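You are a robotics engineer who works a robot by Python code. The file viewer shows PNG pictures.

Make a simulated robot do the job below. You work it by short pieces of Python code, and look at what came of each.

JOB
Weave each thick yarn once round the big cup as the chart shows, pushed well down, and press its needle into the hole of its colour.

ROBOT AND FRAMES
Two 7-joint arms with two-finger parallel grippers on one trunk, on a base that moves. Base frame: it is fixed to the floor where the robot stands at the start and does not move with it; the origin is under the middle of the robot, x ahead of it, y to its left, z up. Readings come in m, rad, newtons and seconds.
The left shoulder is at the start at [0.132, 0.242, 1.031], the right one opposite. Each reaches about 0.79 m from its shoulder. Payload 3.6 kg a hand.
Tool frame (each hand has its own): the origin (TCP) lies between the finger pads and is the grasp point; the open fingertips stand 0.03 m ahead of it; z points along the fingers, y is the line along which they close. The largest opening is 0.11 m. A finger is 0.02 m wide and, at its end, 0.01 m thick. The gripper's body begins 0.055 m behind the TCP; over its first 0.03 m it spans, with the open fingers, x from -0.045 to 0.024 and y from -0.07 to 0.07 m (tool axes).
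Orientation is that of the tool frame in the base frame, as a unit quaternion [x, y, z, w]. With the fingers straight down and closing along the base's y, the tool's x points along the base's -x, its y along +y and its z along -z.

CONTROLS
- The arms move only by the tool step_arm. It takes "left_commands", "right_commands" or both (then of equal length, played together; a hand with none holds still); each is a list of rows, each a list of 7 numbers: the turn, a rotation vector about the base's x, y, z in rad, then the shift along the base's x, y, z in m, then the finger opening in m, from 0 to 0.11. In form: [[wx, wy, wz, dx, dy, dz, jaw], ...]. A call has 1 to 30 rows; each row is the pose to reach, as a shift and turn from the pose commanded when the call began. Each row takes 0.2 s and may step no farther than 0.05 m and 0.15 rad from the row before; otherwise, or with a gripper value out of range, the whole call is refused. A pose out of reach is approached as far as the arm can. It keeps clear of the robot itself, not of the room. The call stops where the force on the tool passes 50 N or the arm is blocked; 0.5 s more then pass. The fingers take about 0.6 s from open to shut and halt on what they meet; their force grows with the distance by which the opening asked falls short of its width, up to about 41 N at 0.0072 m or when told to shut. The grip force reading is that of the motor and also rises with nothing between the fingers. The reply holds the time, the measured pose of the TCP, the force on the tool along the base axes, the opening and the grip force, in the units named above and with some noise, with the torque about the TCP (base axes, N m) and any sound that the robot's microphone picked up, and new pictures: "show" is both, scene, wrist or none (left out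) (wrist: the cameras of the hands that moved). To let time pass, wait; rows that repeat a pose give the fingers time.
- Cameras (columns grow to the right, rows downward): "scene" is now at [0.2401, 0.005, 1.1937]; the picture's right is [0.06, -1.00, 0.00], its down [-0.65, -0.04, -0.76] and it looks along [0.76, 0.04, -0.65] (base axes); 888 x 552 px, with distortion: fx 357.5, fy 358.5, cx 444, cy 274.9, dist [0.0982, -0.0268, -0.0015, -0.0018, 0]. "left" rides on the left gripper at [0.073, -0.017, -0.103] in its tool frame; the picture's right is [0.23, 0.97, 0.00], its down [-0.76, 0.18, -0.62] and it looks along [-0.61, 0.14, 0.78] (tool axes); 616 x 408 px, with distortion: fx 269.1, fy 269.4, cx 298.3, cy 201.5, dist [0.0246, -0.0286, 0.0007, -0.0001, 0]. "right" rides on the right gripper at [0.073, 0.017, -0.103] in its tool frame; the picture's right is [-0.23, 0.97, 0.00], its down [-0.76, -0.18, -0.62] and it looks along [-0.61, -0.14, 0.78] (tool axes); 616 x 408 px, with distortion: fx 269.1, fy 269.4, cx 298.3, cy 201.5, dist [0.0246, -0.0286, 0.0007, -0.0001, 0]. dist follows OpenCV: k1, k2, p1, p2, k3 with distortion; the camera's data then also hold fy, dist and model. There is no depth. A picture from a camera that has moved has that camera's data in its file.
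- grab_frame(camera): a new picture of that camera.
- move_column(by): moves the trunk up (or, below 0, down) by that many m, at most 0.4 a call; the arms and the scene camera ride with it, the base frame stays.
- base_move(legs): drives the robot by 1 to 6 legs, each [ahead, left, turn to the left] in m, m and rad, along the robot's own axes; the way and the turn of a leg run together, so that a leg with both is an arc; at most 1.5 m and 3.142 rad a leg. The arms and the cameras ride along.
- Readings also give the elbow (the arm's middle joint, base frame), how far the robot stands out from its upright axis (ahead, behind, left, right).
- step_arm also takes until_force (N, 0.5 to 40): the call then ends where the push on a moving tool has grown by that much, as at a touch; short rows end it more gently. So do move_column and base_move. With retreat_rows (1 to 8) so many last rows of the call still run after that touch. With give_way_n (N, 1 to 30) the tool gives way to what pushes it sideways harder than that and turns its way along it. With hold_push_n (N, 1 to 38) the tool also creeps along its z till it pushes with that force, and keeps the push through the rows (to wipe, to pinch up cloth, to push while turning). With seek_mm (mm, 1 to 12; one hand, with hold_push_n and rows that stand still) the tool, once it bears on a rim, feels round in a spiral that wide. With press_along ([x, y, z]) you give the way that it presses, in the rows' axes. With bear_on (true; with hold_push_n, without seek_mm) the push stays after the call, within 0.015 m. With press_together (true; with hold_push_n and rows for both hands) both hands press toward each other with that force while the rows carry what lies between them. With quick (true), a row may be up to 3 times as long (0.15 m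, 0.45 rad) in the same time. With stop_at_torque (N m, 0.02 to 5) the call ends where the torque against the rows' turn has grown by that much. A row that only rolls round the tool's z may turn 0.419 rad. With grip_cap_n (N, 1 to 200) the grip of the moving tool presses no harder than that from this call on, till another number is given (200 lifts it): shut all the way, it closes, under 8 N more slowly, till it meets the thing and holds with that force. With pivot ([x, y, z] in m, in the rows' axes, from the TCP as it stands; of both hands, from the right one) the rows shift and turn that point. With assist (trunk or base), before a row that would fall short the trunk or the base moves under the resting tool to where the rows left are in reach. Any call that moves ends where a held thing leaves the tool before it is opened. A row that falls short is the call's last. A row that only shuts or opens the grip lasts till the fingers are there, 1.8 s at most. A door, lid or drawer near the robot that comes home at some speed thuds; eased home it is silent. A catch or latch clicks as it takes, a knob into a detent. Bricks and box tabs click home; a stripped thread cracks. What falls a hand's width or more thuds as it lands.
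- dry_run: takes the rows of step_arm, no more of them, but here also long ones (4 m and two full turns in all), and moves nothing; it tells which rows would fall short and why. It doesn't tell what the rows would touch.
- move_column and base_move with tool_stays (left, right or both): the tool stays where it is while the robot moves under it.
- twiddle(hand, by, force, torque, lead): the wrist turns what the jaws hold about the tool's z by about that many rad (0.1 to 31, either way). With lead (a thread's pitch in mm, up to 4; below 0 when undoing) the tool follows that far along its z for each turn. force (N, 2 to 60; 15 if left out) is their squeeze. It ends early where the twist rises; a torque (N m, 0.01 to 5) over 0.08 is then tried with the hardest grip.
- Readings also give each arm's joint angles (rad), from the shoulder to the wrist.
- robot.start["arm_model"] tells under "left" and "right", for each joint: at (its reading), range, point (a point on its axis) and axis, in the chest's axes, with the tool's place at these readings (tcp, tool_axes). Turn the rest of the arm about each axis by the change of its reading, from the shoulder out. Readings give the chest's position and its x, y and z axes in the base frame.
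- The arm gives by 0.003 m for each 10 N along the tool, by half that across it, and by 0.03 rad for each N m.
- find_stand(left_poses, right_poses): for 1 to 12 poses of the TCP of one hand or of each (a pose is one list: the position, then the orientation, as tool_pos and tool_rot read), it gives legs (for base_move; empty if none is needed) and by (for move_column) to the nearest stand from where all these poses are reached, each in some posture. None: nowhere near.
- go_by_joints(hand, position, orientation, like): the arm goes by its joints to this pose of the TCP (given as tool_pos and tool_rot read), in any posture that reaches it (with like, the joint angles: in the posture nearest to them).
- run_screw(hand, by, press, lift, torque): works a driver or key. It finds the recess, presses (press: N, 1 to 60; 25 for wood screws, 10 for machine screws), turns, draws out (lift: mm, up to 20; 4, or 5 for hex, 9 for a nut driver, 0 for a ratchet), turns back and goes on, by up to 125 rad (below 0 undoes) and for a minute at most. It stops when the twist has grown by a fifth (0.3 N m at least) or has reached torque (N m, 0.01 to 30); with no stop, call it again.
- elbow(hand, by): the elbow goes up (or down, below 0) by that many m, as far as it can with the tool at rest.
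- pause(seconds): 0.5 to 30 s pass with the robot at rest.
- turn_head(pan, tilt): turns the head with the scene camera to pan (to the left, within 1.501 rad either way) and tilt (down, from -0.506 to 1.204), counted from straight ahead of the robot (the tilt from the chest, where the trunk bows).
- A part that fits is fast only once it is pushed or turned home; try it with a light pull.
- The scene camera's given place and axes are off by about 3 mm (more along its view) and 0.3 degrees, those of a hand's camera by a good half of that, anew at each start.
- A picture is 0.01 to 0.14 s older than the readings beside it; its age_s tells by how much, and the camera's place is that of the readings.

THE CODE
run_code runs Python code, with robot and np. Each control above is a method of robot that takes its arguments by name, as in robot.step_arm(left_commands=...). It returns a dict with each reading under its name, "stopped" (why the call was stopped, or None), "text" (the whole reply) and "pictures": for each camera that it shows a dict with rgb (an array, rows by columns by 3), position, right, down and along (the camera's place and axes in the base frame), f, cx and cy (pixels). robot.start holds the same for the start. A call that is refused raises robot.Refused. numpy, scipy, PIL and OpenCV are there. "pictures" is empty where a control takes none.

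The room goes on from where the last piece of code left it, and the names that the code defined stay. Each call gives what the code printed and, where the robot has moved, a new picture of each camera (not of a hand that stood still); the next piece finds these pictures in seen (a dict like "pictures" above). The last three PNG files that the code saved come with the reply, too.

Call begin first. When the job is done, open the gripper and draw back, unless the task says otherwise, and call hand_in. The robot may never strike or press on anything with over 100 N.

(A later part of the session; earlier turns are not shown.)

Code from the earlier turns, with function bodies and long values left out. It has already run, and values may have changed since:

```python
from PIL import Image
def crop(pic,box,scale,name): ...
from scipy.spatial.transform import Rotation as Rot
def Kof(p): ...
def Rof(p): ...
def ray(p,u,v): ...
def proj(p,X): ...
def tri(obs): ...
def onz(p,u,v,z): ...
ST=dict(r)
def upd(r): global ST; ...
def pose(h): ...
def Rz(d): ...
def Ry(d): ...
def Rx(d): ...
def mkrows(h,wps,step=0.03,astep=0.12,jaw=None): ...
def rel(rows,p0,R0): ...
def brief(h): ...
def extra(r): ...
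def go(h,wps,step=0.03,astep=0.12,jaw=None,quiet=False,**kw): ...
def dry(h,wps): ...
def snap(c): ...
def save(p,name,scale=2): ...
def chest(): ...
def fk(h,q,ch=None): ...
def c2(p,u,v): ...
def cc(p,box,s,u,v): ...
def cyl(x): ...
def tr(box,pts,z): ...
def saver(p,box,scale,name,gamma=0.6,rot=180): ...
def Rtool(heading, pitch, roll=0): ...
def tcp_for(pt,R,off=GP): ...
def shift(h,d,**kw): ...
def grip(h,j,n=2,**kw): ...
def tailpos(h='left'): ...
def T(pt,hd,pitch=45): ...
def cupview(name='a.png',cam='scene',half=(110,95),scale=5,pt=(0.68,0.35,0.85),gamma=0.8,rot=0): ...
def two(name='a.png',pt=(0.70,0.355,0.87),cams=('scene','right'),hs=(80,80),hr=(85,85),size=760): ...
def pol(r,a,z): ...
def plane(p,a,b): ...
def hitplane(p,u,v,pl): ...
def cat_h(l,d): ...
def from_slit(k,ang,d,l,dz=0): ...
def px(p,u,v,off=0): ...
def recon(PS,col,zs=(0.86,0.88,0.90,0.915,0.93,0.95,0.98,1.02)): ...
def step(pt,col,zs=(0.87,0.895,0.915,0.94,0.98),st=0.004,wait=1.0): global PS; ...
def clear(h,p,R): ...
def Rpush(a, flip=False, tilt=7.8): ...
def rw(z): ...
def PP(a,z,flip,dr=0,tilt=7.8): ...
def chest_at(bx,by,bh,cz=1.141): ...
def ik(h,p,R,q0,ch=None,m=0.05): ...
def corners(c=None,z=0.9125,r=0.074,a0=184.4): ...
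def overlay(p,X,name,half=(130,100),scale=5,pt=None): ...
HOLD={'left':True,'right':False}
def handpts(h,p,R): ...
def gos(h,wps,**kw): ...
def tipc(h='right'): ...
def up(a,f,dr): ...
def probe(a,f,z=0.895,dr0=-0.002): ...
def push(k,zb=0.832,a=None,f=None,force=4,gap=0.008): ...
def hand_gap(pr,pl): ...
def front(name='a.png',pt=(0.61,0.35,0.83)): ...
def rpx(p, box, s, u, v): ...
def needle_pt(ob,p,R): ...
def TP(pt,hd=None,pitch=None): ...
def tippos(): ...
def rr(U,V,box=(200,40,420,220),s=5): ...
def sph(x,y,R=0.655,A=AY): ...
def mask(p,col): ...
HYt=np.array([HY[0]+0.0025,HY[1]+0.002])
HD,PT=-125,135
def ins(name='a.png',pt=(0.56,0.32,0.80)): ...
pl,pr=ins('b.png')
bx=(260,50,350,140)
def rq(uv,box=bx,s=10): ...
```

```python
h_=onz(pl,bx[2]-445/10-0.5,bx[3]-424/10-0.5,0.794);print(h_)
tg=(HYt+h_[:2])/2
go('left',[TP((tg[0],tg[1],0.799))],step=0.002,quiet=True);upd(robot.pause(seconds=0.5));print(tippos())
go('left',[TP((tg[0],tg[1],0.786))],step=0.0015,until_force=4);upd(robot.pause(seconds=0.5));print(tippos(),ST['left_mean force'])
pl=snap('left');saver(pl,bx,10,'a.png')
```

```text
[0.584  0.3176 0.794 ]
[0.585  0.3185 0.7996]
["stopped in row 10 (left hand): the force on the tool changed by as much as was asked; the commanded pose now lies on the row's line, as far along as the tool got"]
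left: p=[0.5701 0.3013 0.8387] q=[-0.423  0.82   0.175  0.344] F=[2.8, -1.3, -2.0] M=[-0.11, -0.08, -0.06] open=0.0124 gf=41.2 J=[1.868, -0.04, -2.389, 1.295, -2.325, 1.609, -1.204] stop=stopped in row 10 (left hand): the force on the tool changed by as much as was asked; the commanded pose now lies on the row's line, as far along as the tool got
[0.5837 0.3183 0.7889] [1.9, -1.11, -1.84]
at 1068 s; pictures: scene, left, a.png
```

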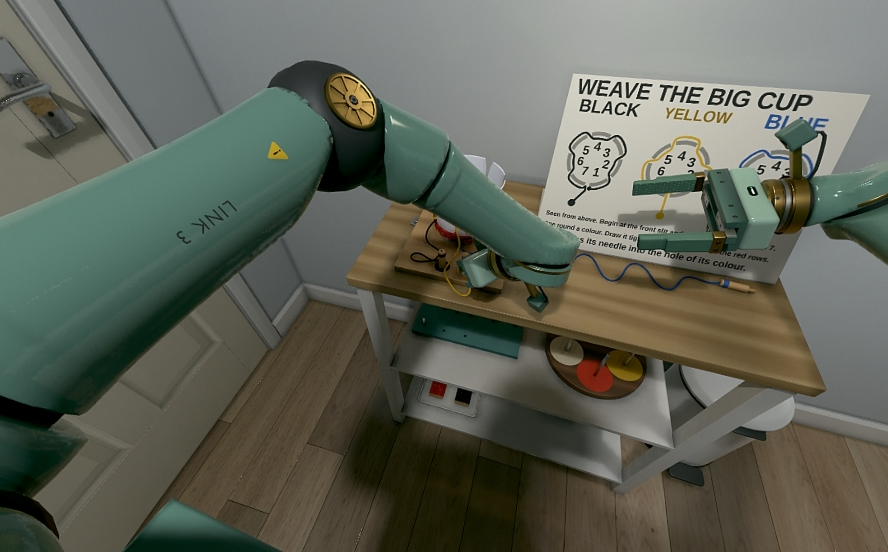

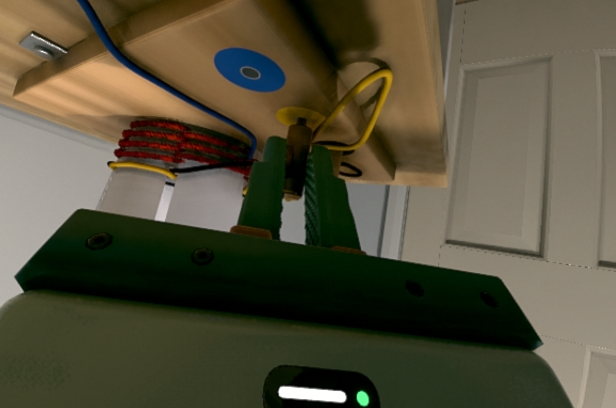

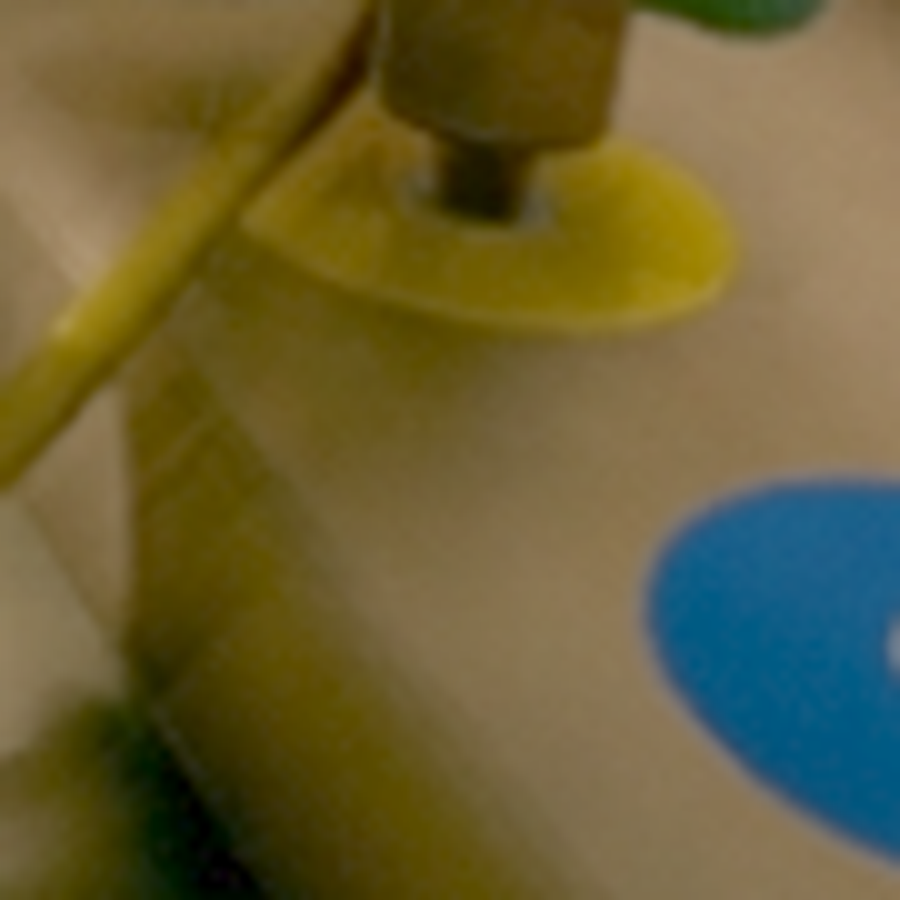

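```python
def press_home():
    for i in range(12):
        r=shift('left',(0,0,-0.0014),step=0.001,quiet=True)
        e=extra(r);upd(robot.pause(seconds=0.5));print(e,tippos(),ST['left_mean force'])
        if ST['left_mean force'][2]>12: break
    for i in range(7):
        r=shift('left',(0,0,0.0012),step=0.001,quiet=True)
        e=extra(r);upd(robot.pause(seconds=0.5));print('up',e,tippos(),ST['left_mean force'])
        if ST['left_mean force'][2]<-0.8: break
    shift('left',(0,0,-0.0006),step=0.001,quiet=True)
press_home()
pl=snap('left');saver(pl,(230,60,380,220),6,'a.png')
```

```text
[] [0.5837 0.3182 0.7888] [3.15, -1.07, 1.49]
[] [0.5837 0.3183 0.7887] [1.62, -1.32, 3.51]
[] [0.5833 0.3175 0.7883] [1.88, -1.01, 4.3]
[] [0.5834 0.3175 0.788 ] [1.79, -0.8, 5.57]
[] [0.5833 0.3187 0.7854] [2.7, -2.28, 5.19]
['heard: snap'] [0.5836 0.3189 0.7844] [2.37, -1.25, 4.97]
[] [0.5836 0.3189 0.7841] [2.82, -1.24, 6.73]
[] [0.5841 0.3171 0.7825] [1.89, -0.88, 12.18]
up [] [0.584  0.3171 0.7824] [2.2, -0.39, 8.65]
up [] [0.5842 0.3171 0.7825] [1.94, -0.32, 6.5]
up [] [0.5842 0.317  0.7825] [2.43, -0.93, 4.08]
up [] [0.5842 0.3171 0.7825] [2.34, -1.17, -0.65]
up [] [0.584  0.317  0.7824] [4.18, -1.02, -3.08]
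at 1083 s; pictures: scene, left, a.png
```

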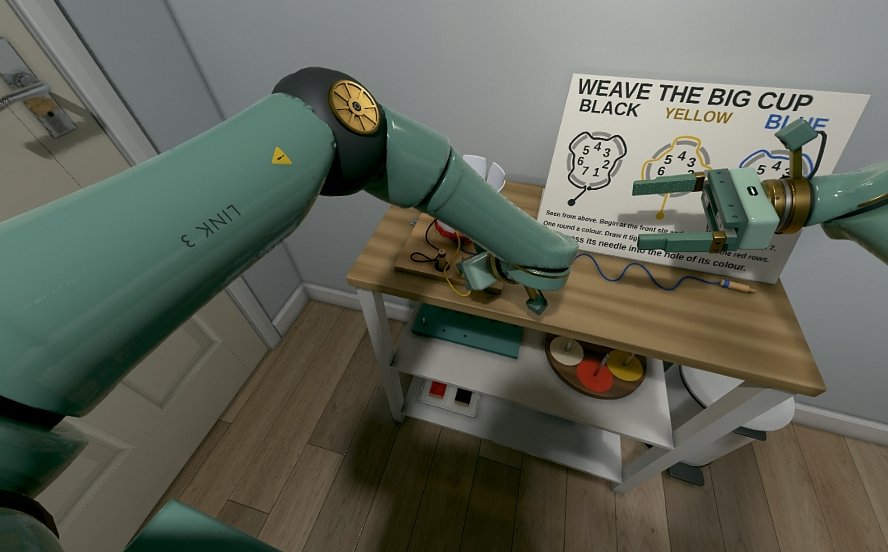

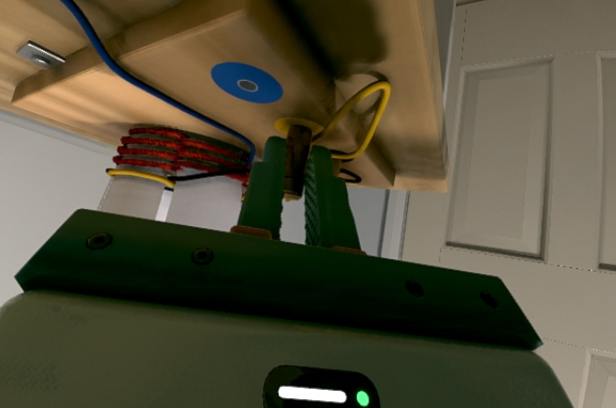

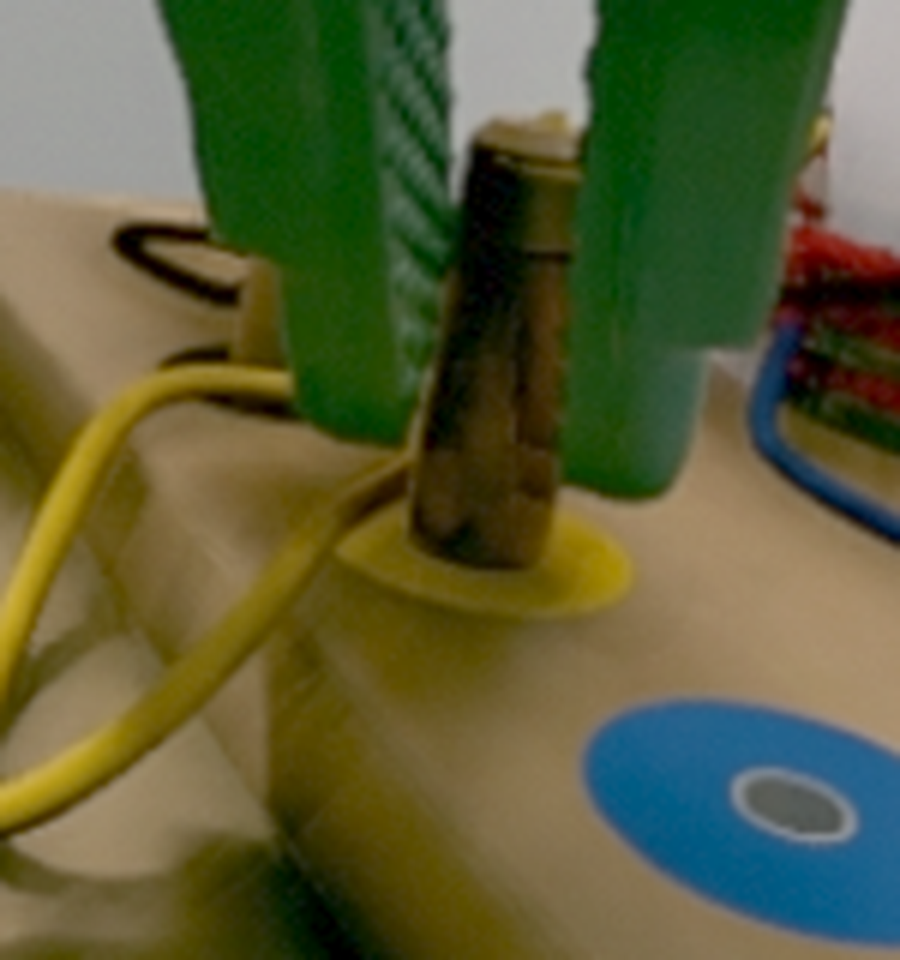

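```python
grip('left',0.026,4)
p,R=pose('left');z=R.apply([0,0,1])
go('left',[(p-0.06*z,R)],step=0.004)
HOLD['left']=False
pl=snap('left');saver(pl,(150,40,450,260),4,'a.png')
```

```text
[] left: p=[0.569  0.3017 0.8327] q=[-0.422  0.82   0.174  0.346] F=[0.5, 0.0, 0.1] M=[0.0, -0.02, 0.01] open=0.0257 gf=0.0 J=[1.855, -0.044, -2.396, 1.288, -2.33, 1.602, -1.196] stop=None
left: p=[0.5435 0.2649 0.8766] q=[-0.425  0.82   0.176  0.341] F=[0.2, 0.7, 0.4] M=[0.01, 0.0, -0.01] open=0.0257 gf=0.0 J=[1.967, -0.096, -2.347, 1.388, -2.264, 1.705, -1.199] stop=None
at 1088 s; pictures: scene, left, a.png
```

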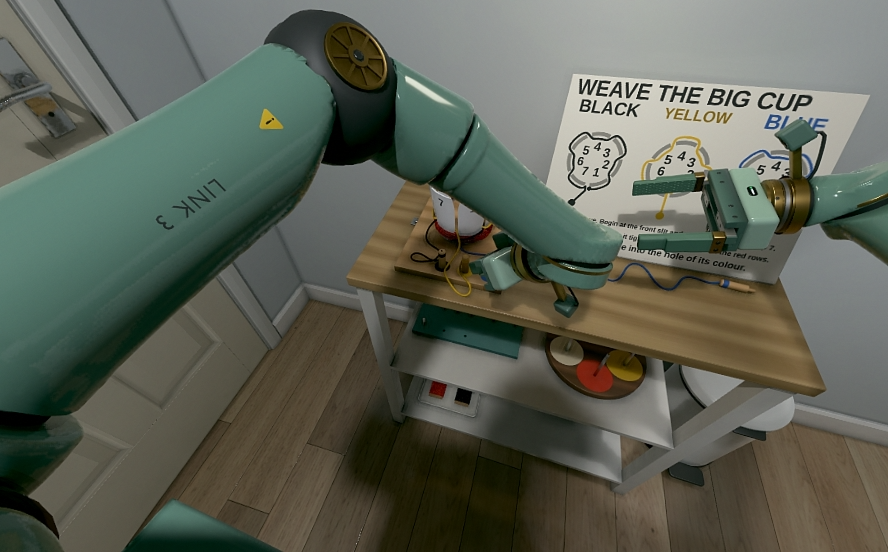

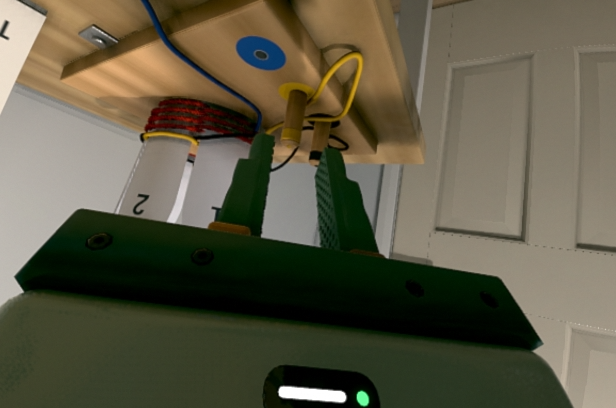

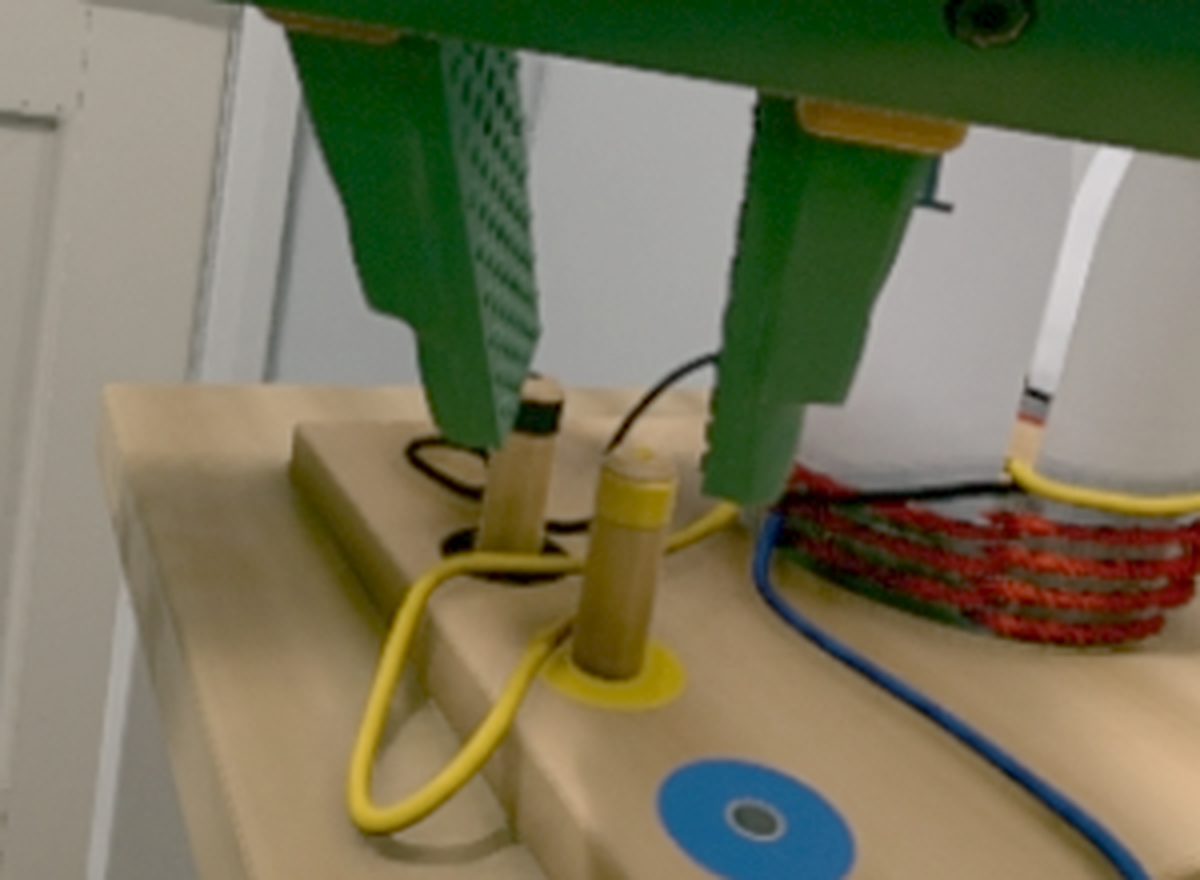

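```python
gos('right',[((0.52,0.0,1.04),Rtool(85,25)),((0.40,-0.14,1.08),Rtool(70,50))],step=0.03,quiet=True)
gos('left',[((0.51,0.27,0.97),Rtool(-125,135)),((0.47,0.36,1.02),Rtool(-90,90)),((0.44,0.45,1.04),Rtool(-55,55))],step=0.02,quiet=True)
r=robot.base_move(legs=[[0.168,-0.06,0]]);upd(r);print(ST['robot x, y, heading'],extra(r))
r=robot.turn_head(pan=0.0,tilt=0.9);upd(r)
p=snap('scene');save(p,'a.png',1.6)
print(brief('left'));print(brief('right'))
```

```text
[0.1402, 0.111, -0.005] []
left: p=[0.6085 0.3924 1.0399] q=[ 0.846 -0.44   0.268  0.136] F=[0.0, -1.4, -0.4] M=[0.01, 0.01, -0.02] open=0.0257 gf=0.0 J=[2.023, 1.372, -1.7, 2.108, -1.663, 1.25, -0.599] stop=None
right: p=[ 0.5664 -0.201   1.0798] q=[ 0.771  0.539  0.279 -0.194] F=[-0.4, -0.2, 0.5] M=[-0.01, 0.02, -0.02] open=0.1099 gf=0.1 J=[1.782, 1.506, -1.33, 2.059, -1.45, 1.482, -1.098] stop=None
at 1099 s; pictures: scene, right, left, a.png
```

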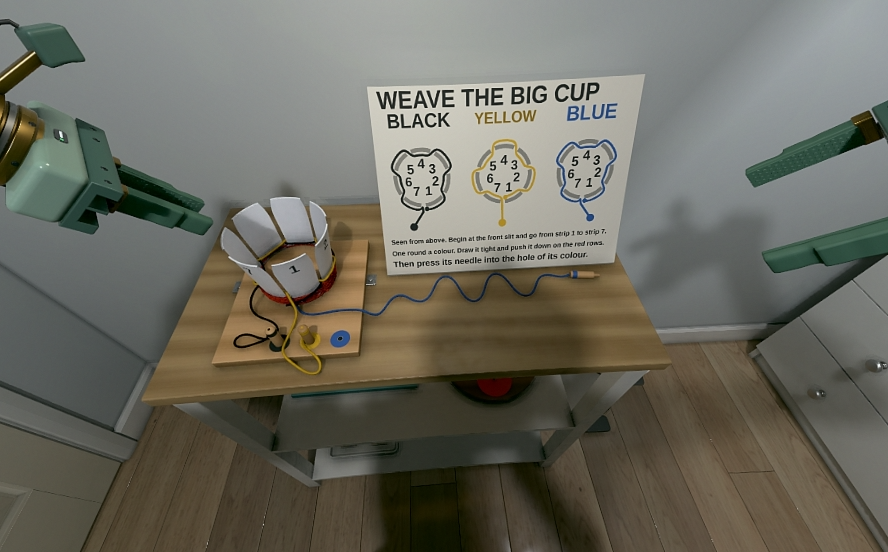

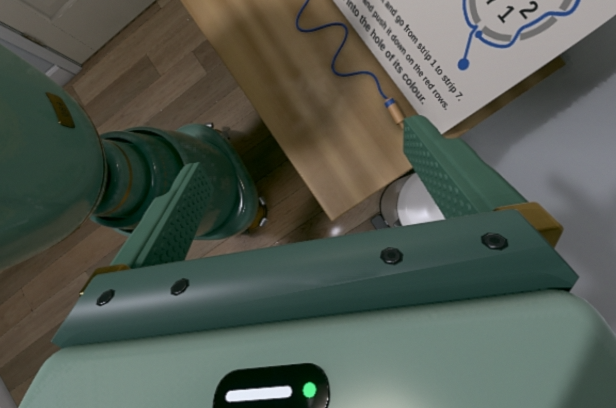

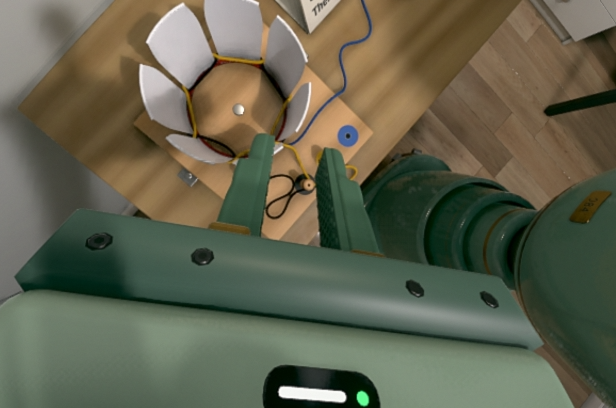

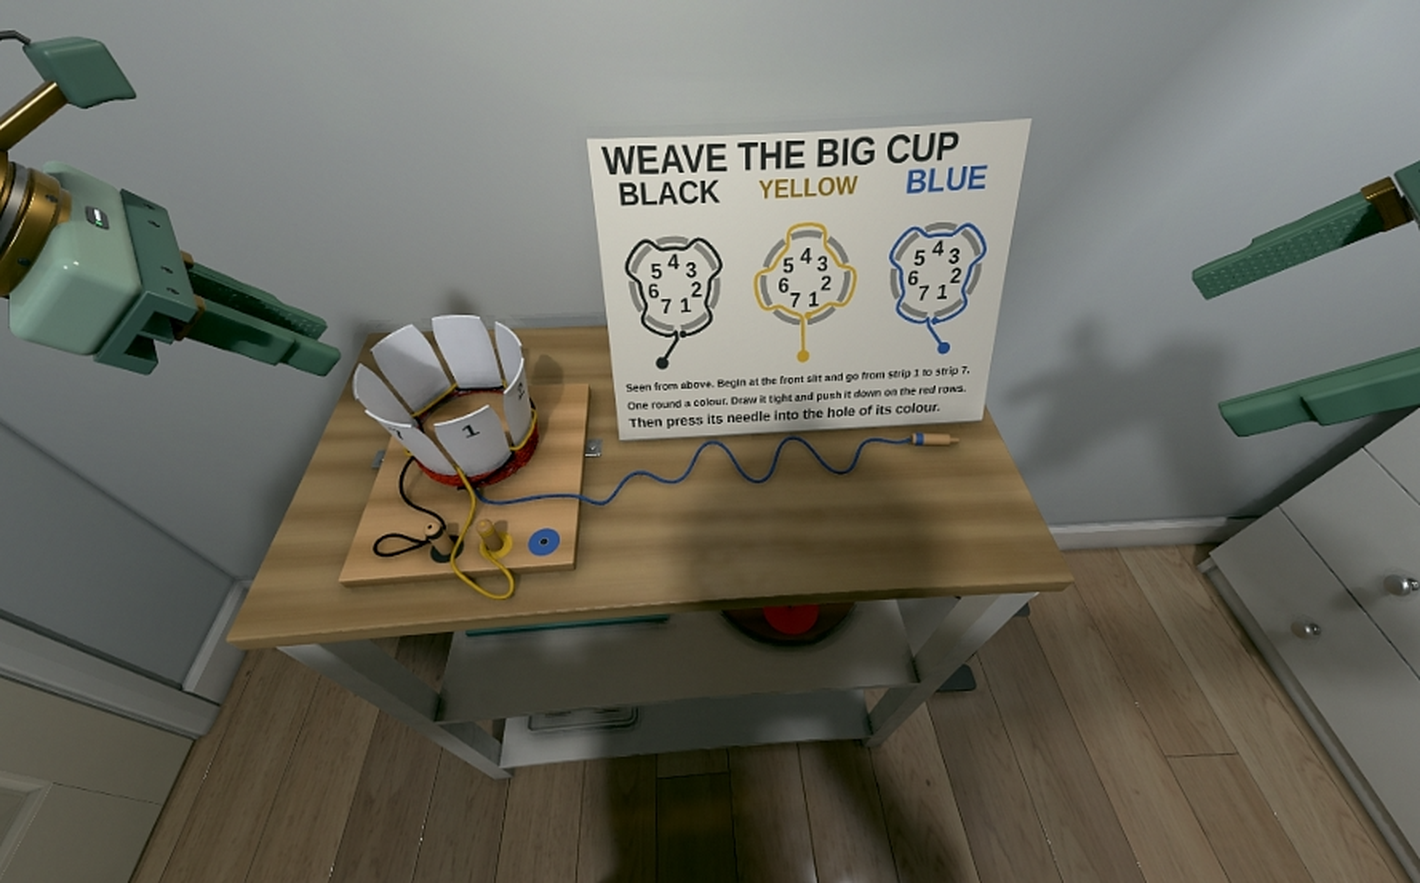

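```python
crop(p,(380,130,630,240),5,'b.png')
tl=onz(p,912/1.6,439/1.6,0.787);tp_=onz(p,959/1.6,440/1.6,0.787);print(tl,tp_)
def Rdown(hd,roll=9): return Rot.from_rotvec(np.radians(roll)*np.array([-np.cos(np.radians(hd)),-np.sin(np.radians(hd)),0]))*Rtool(hd,90)
Rb=Rdown(91);print(Rb.as_matrix())
def FT(pt,R): return (np.array(pt,float)-R.apply([0,0,0.03]),R)
mid=np.array([0.722,-0.141,0.787])
w=[((0.63,-0.17,0.98),Rtool(80,70)),FT(mid+[-0.01,0,0.09],Rb),FT(mid+[-0.004,0,0.04],Rb)]
print(dry('right',w+[FT(mid+[0,0,-0.003],Rb)]),clear('right',*FT(mid+[0,0,-0.003],Rb)))
gos('right',w,step=0.015,jaw=0.03)
pr=snap('right');save(pr,'a.png',2)
```

```text
[ 0.7164 -0.117   0.787 ] [ 0.7149 -0.1682  0.787 ]
[[-0.0175  0.9875  0.1564]
 [ 0.9998  0.0172  0.0027]
 [ 0.      0.1564 -0.9877]]
every row is in reach {'wall': np.float64(0.18995608652616014), 'shelf': np.float64(0.4059068780772388), 'table': np.float64(-0.007999999999999997), 'chart': np.float64(0.009930501826951037), 'cup': np.float64(0.3235066080021428)}
right: p=[ 0.715  -0.1414  0.857 ] q=[0.699 0.711 0.058 0.051] F=[0.1, -0.3, 0.6] M=[0.0, 0.01, 0.01] open=0.0298 gf=0.1 J=[1.606, 0.761, -1.677, 1.548, -2.217, 1.482, -1.182] stop=None
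at 1104 s; pictures: scene, right, b.png, a.png
```

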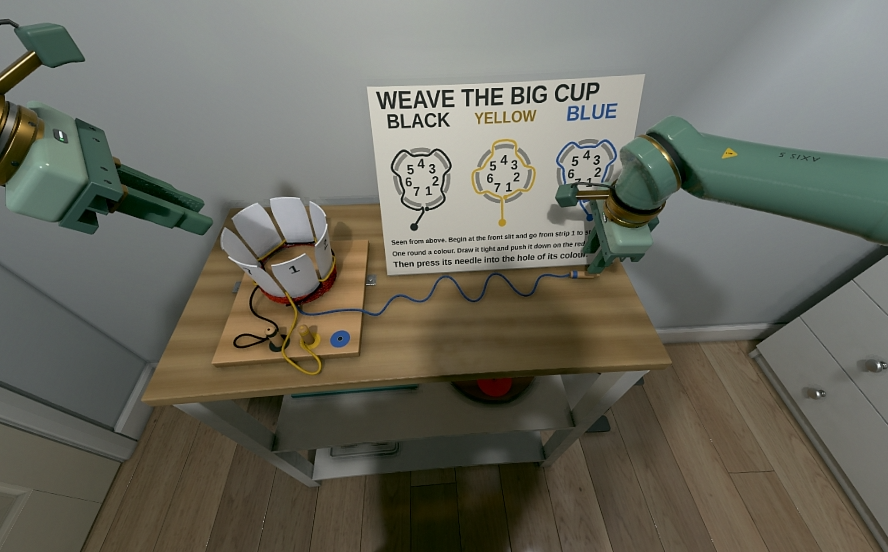

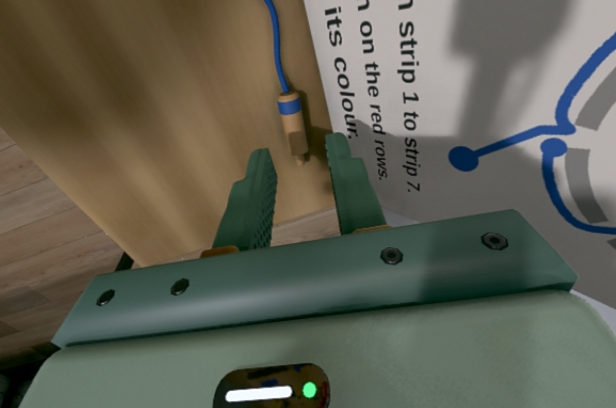

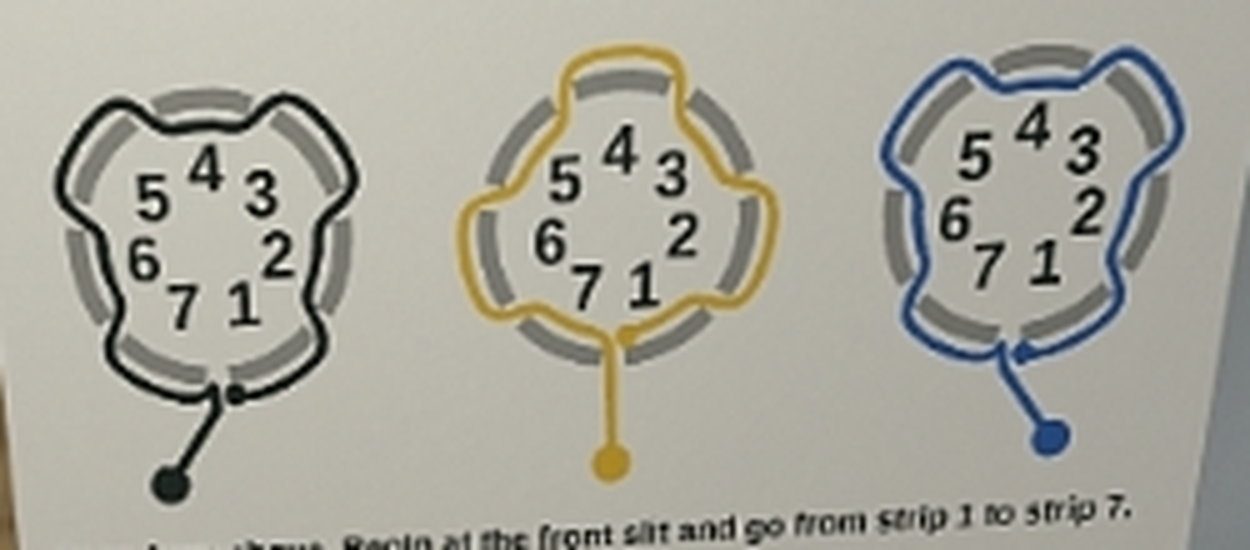

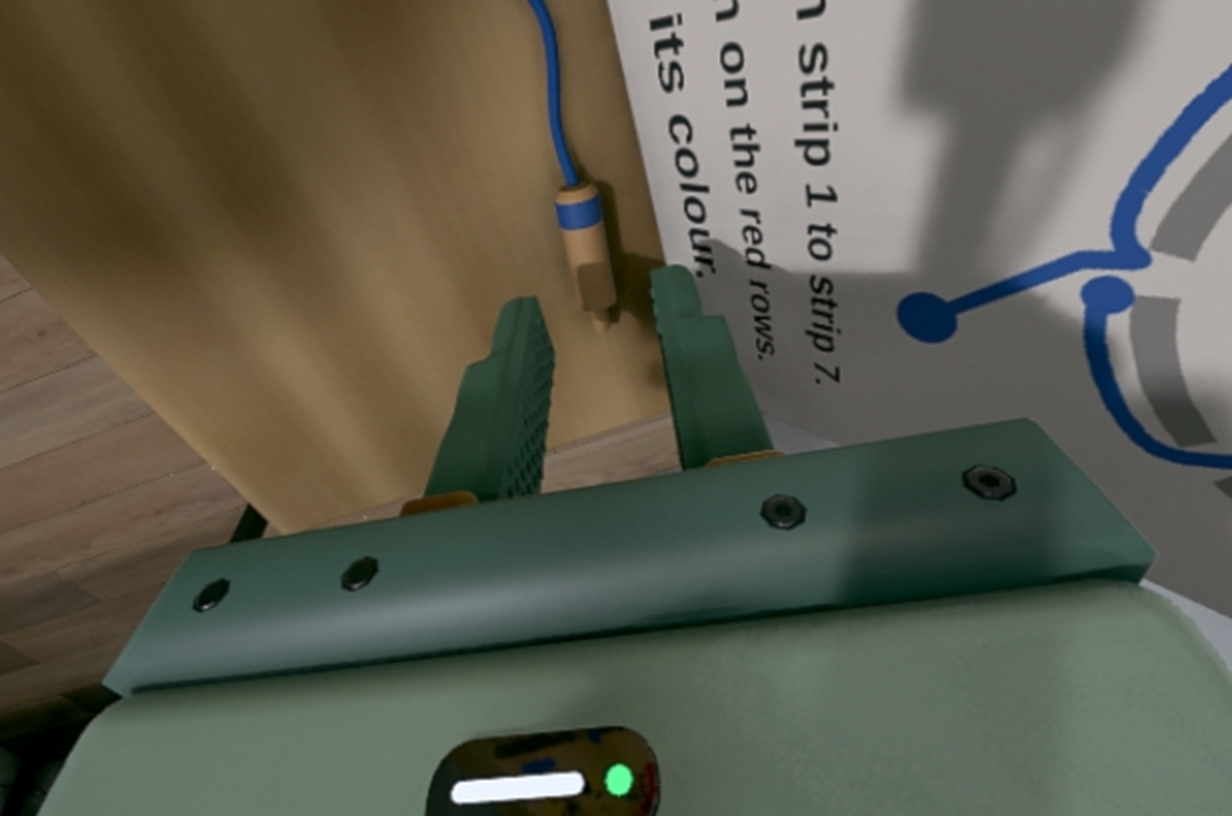

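```python
tl=onz(pr,574/2,187/2,0.787);tp_=onz(pr,603/2,332/2,0.787);print(tl,tp_,np.linalg.norm(tp_-tl))
print('chart foot',onz(pr,610/2,10/2,0.781),onz(pr,660/2,240/2,0.781))
n=(tp_-tl)/np.linalg.norm(tp_-tl);hd=np.degrees(np.arctan2(-n[1],-n[0]));print(hd)
mid=tl+0.021*n;Rb=Rdown(hd)
go('right',[FT(mid+[-0.002,0,0.02],Rb)],step=0.006,jaw=0.023,until_force=2.5)
if not ST['stopped']:
    go('right',[FT(mid+[0,0,-0.007],Rb)],step=0.003,until_force=2.5)
p0,R0=pose('right');print(p0+R0.apply([0,0,0.03]))
pr=snap('right');crop(pr,(220,60,400,220),5,'a.png')
```

```text
[ 0.7222 -0.1166  0.787 ] [ 0.7202 -0.169   0.787 ] 0.05249528761961467
chart foot [ 0.7432 -0.0758  0.781 ] [ 0.7474 -0.143   0.781 ]
87.89745458216433
right: p=[ 0.7154 -0.1371  0.8372] q=[0.717 0.693 0.054 0.058] F=[0.8, -0.7, -1.0] M=[0.0, -0.03, -0.01] open=0.0229 gf=0.0 J=[1.566, 0.733, -1.682, 1.525, -2.25, 1.457, -1.107] stop=None
["stopped in row 10 (right hand): the force on the tool changed by as much as was asked; the commanded pose now lies on the row's line, as far along as the tool got"]
right: p=[ 0.7166 -0.1363  0.8137] q=[0.718 0.691 0.053 0.056] F=[-0.7, 0.4, 0.8] M=[-0.01, 0.08, 0.03] open=0.023 gf=0.2 J=[1.52, 0.707, -1.684, 1.475, -2.258, 1.412, -1.093] stop=stopped in row 10 (right hand): the force on the tool changed by as much as was asked; the commanded pose now lies on the row's line, as far along as the tool got
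[ 0.7212 -0.1365  0.7841]
at 1108 s; pictures: scene, right, a.png
```

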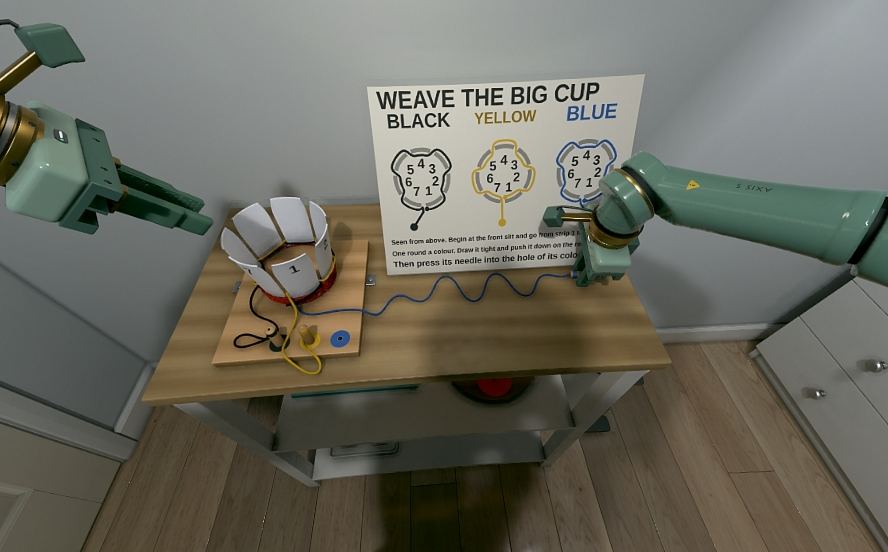

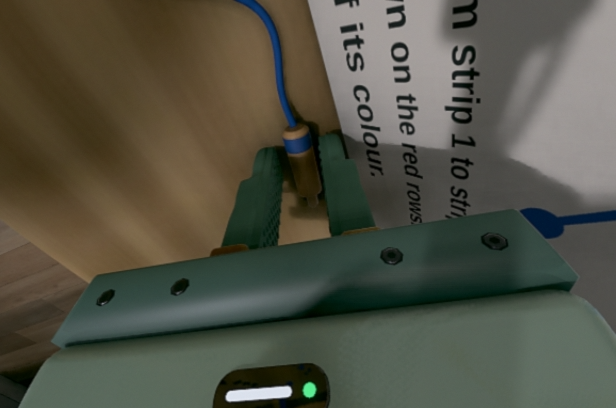

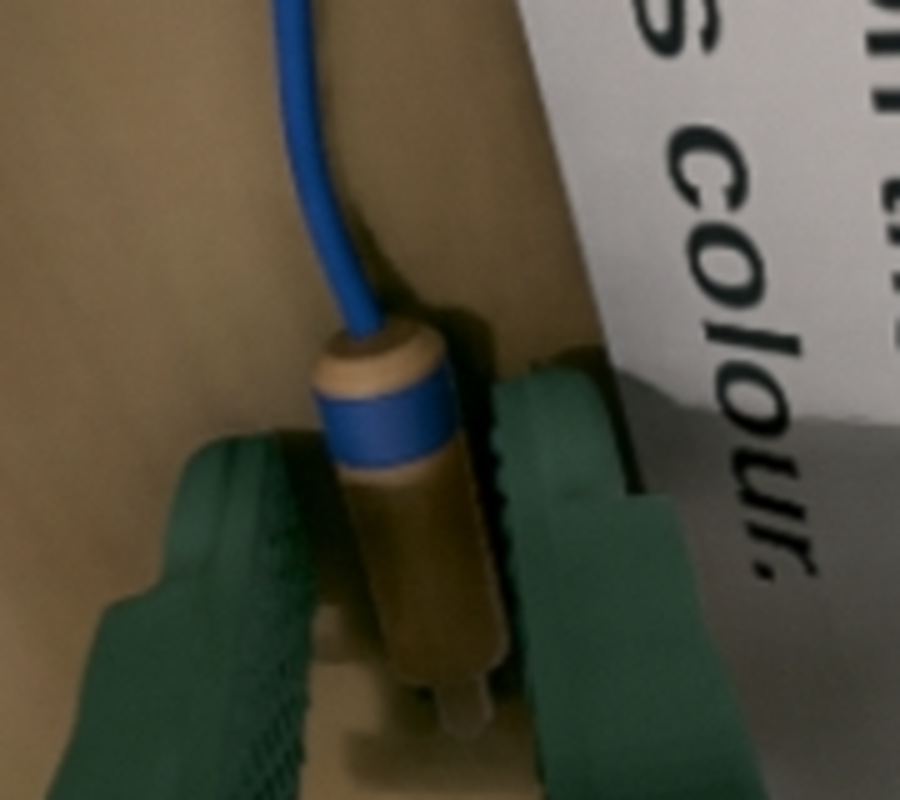

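```python
grip('right',0,6,grip_cap_n=15)
p0,R0=pose('right')
go('right',[(p0+[-0.004,0,0.012],R0)],step=0.003)
if ST['right_opening']>0.01:
    R1=Rz(4)*R0 if abs(Rz(4).magnitude()-np.radians(4))<1e-6 else Rot.from_euler('z',4,degrees=True)*R0
    go('right',[(p0+[-0.05,0.004,0.015],R0),(p0+[-0.115,0.006,0.012],R1)],step=0.006)
pr=snap('right');crop(pr,(220,60,400,220),5,'a.png')
```

```text
[] right: p=[ 0.7168 -0.1367  0.8139] q=[0.718 0.691 0.054 0.06 ] F=[-0.8, 0.8, -0.8] M=[0.01, 0.0, 0.02] open=0.0134 gf=12.2 J=[1.52, 0.71, -1.684, 1.48, -2.262, 1.408, -1.091] stop=None
right: p=[ 0.7118 -0.1375  0.8256] q=[0.718 0.691 0.054 0.06 ] F=[-0.5, -0.2, 0.5] M=[-0.02, 0.0, -0.03] open=0.0134 gf=12.7 J=[1.543, 0.737, -1.684, 1.527, -2.264, 1.435, -1.082] stop=None
right: p=[ 0.6011 -0.1296  0.8243] q=[0.694 0.715 0.055 0.058] F=[0.4, -0.2, -0.4] M=[0.03, -0.04, 0.0] open=0.0134 gf=12.1 J=[1.52, 0.942, -1.74, 2.014, -2.436, 1.478, -0.862] stop=None
at 1115 s; pictures: scene, right, a.png
```

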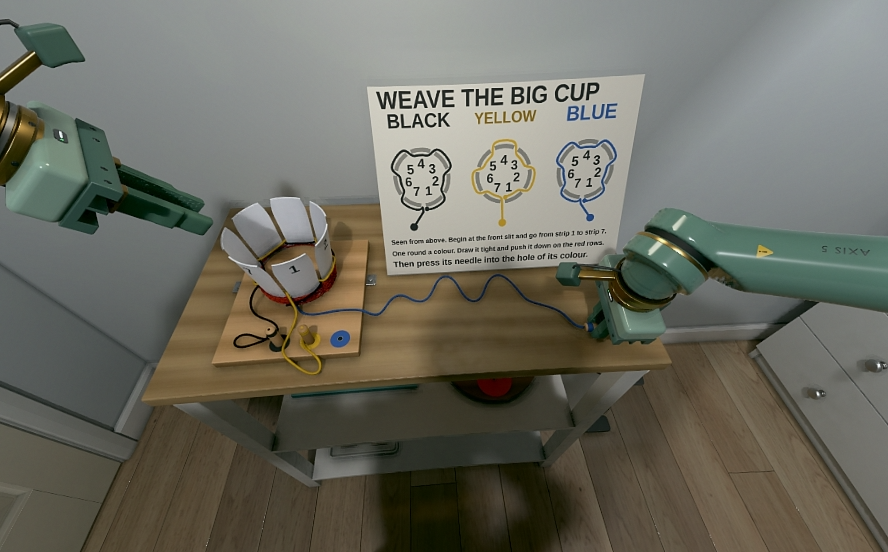

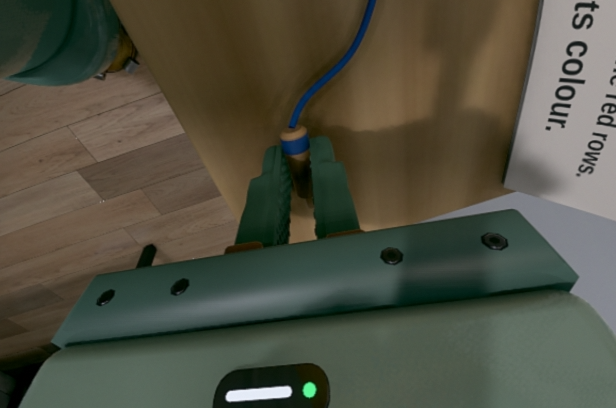

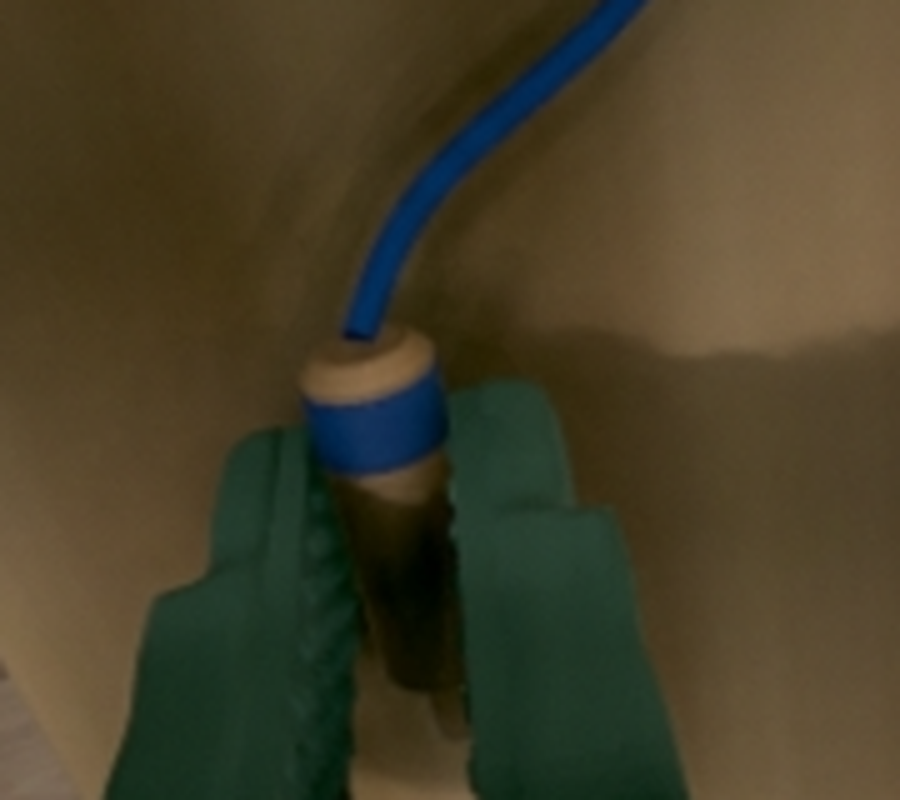

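```python
shift('right',(0,0,-0.016),step=0.002,until_force=2.0)
shift('right',(0,0,0.0005),step=0.001,quiet=True)
grip('right',0.023,5)
upd(robot.pause(seconds=0.5))
p0,R0=pose('right')
go('right',[(p0-0.05*R0.apply([0,0,1]),R0)],step=0.006,quiet=True)
pr=snap('right');crop(pr,(220,60,400,220),5,'a.png')
gos('right',[((0.58,-0.18,0.98),Rtool(80,70)),((0.53,-0.27,1.08),Rtool(60,50)),((0.48,-0.34,1.11),Rtool(55,45))],step=0.03,jaw=0.11,grip_cap_n=200)
```

```text
["stopped in row 9 (right hand): the force on the tool changed by as much as was asked; the commanded pose now lies on the row's line, as far along as the tool got"]
right: p=[ 0.6015 -0.1292  0.8124] q=[0.695 0.715 0.056 0.057] F=[0.6, -0.7, 1.9] M=[0.05, -0.02, -0.01] open=0.0134 gf=11.6 J=[1.492, 0.932, -1.745, 1.993, -2.45, 1.452, -0.852] stop=stopped in row 9 (right hand): the force on the tool changed by as much as was asked; the commanded pose now lies on the row's line, as far along as the tool got
[] right: p=[ 0.601  -0.1292  0.8143] q=[0.695 0.715 0.055 0.057] F=[1.1, -0.8, -0.2] M=[-0.04, -0.01, -0.03] open=0.0231 gf=0.1 J=[1.496, 0.932, -1.744, 1.995, -2.449, 1.456, -0.852] stop=None
right: p=[ 0.4812 -0.3402  1.1105] q=[ 0.819  0.427  0.34  -0.176] F=[0.8, 0.3, -0.5] M=[0.03, 0.02, -0.04] open=0.1101 gf=0.0 J=[1.824, 1.963, -1.274, 1.981, -1.349, 1.682, -1.381] stop=None
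at 1125 s; pictures: scene, right, a.png
```

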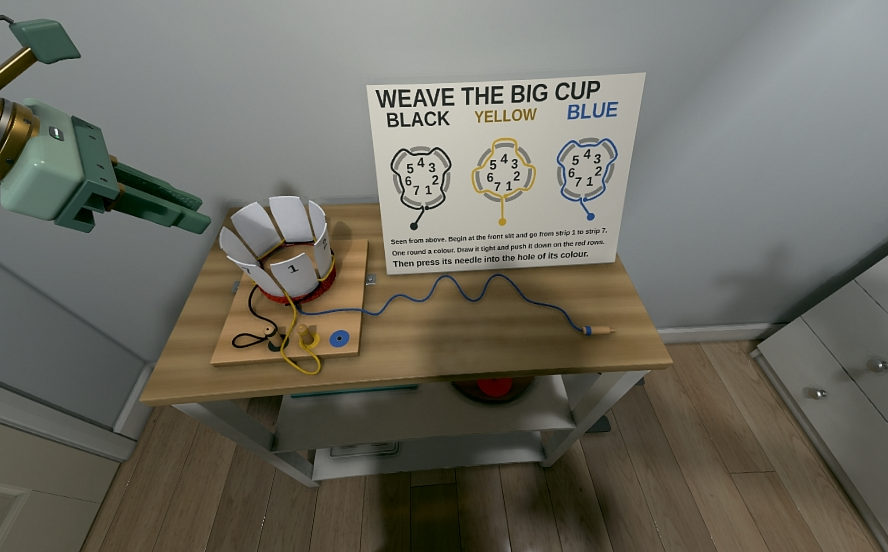

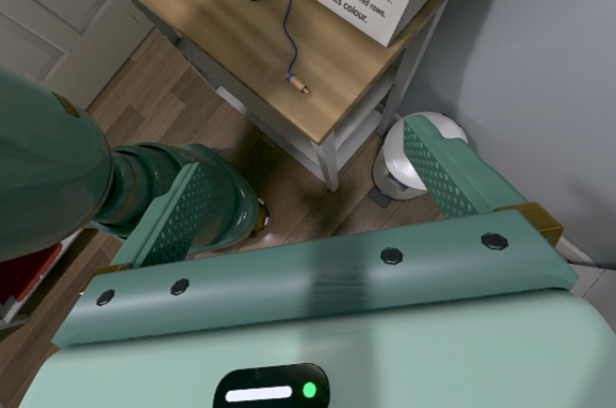

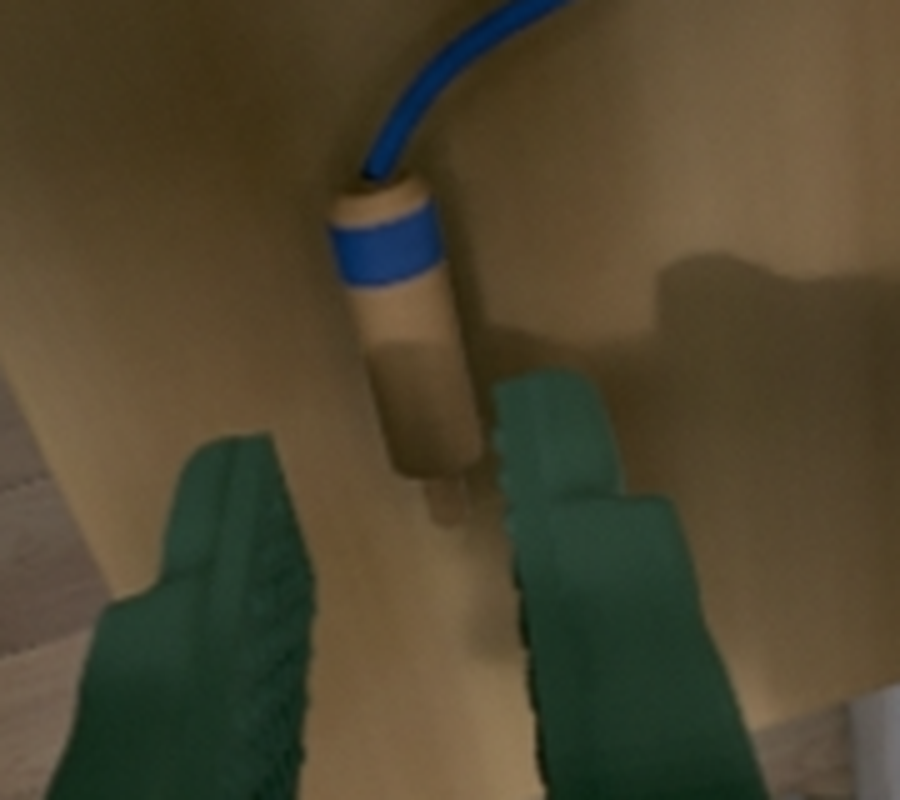

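```python
tl=onz(pr,220+378/5-0.5,60+182/5-0.5,0.787);tp_=onz(pr,220+449/5-0.5,60+522/5-0.5,0.787);print(tl,tp_)
hd=np.degrees(np.arctan2(tp_[1]-tl[1],tp_[0]-tl[0]));print(hd)
gos('left',[T((0.57,0.28,1.03),-60,50),T((0.57,0.10,0.97),-75),T((0.595,-0.07,0.88),hd),T(tl+[0,0,0.04],hd)],step=0.025,jaw=0.034)
gos('left',[T(tl+[0,0,0.018],hd)],step=0.008,jaw=0.028,margin=0.002,quiet=True)
pl=snap('left');saver(pl,(200,40,420,220),5,'a.png')
```

```text
[ 0.6055 -0.1117  0.787 ] [ 0.6057 -0.1633  0.787 ]
-89.78666628758819
left: p=[ 0.6064 -0.115   0.848 ] q=[ 0.654 -0.653  0.27   0.269] F=[0.0, 0.3, 0.7] M=[-0.02, 0.02, -0.01] open=0.0334 gf=0.1 J=[1.456, -0.122, -1.724, 1.178, -1.712, 0.698, -0.565] stop=None
at 1132 s; pictures: scene, left, a.png
```

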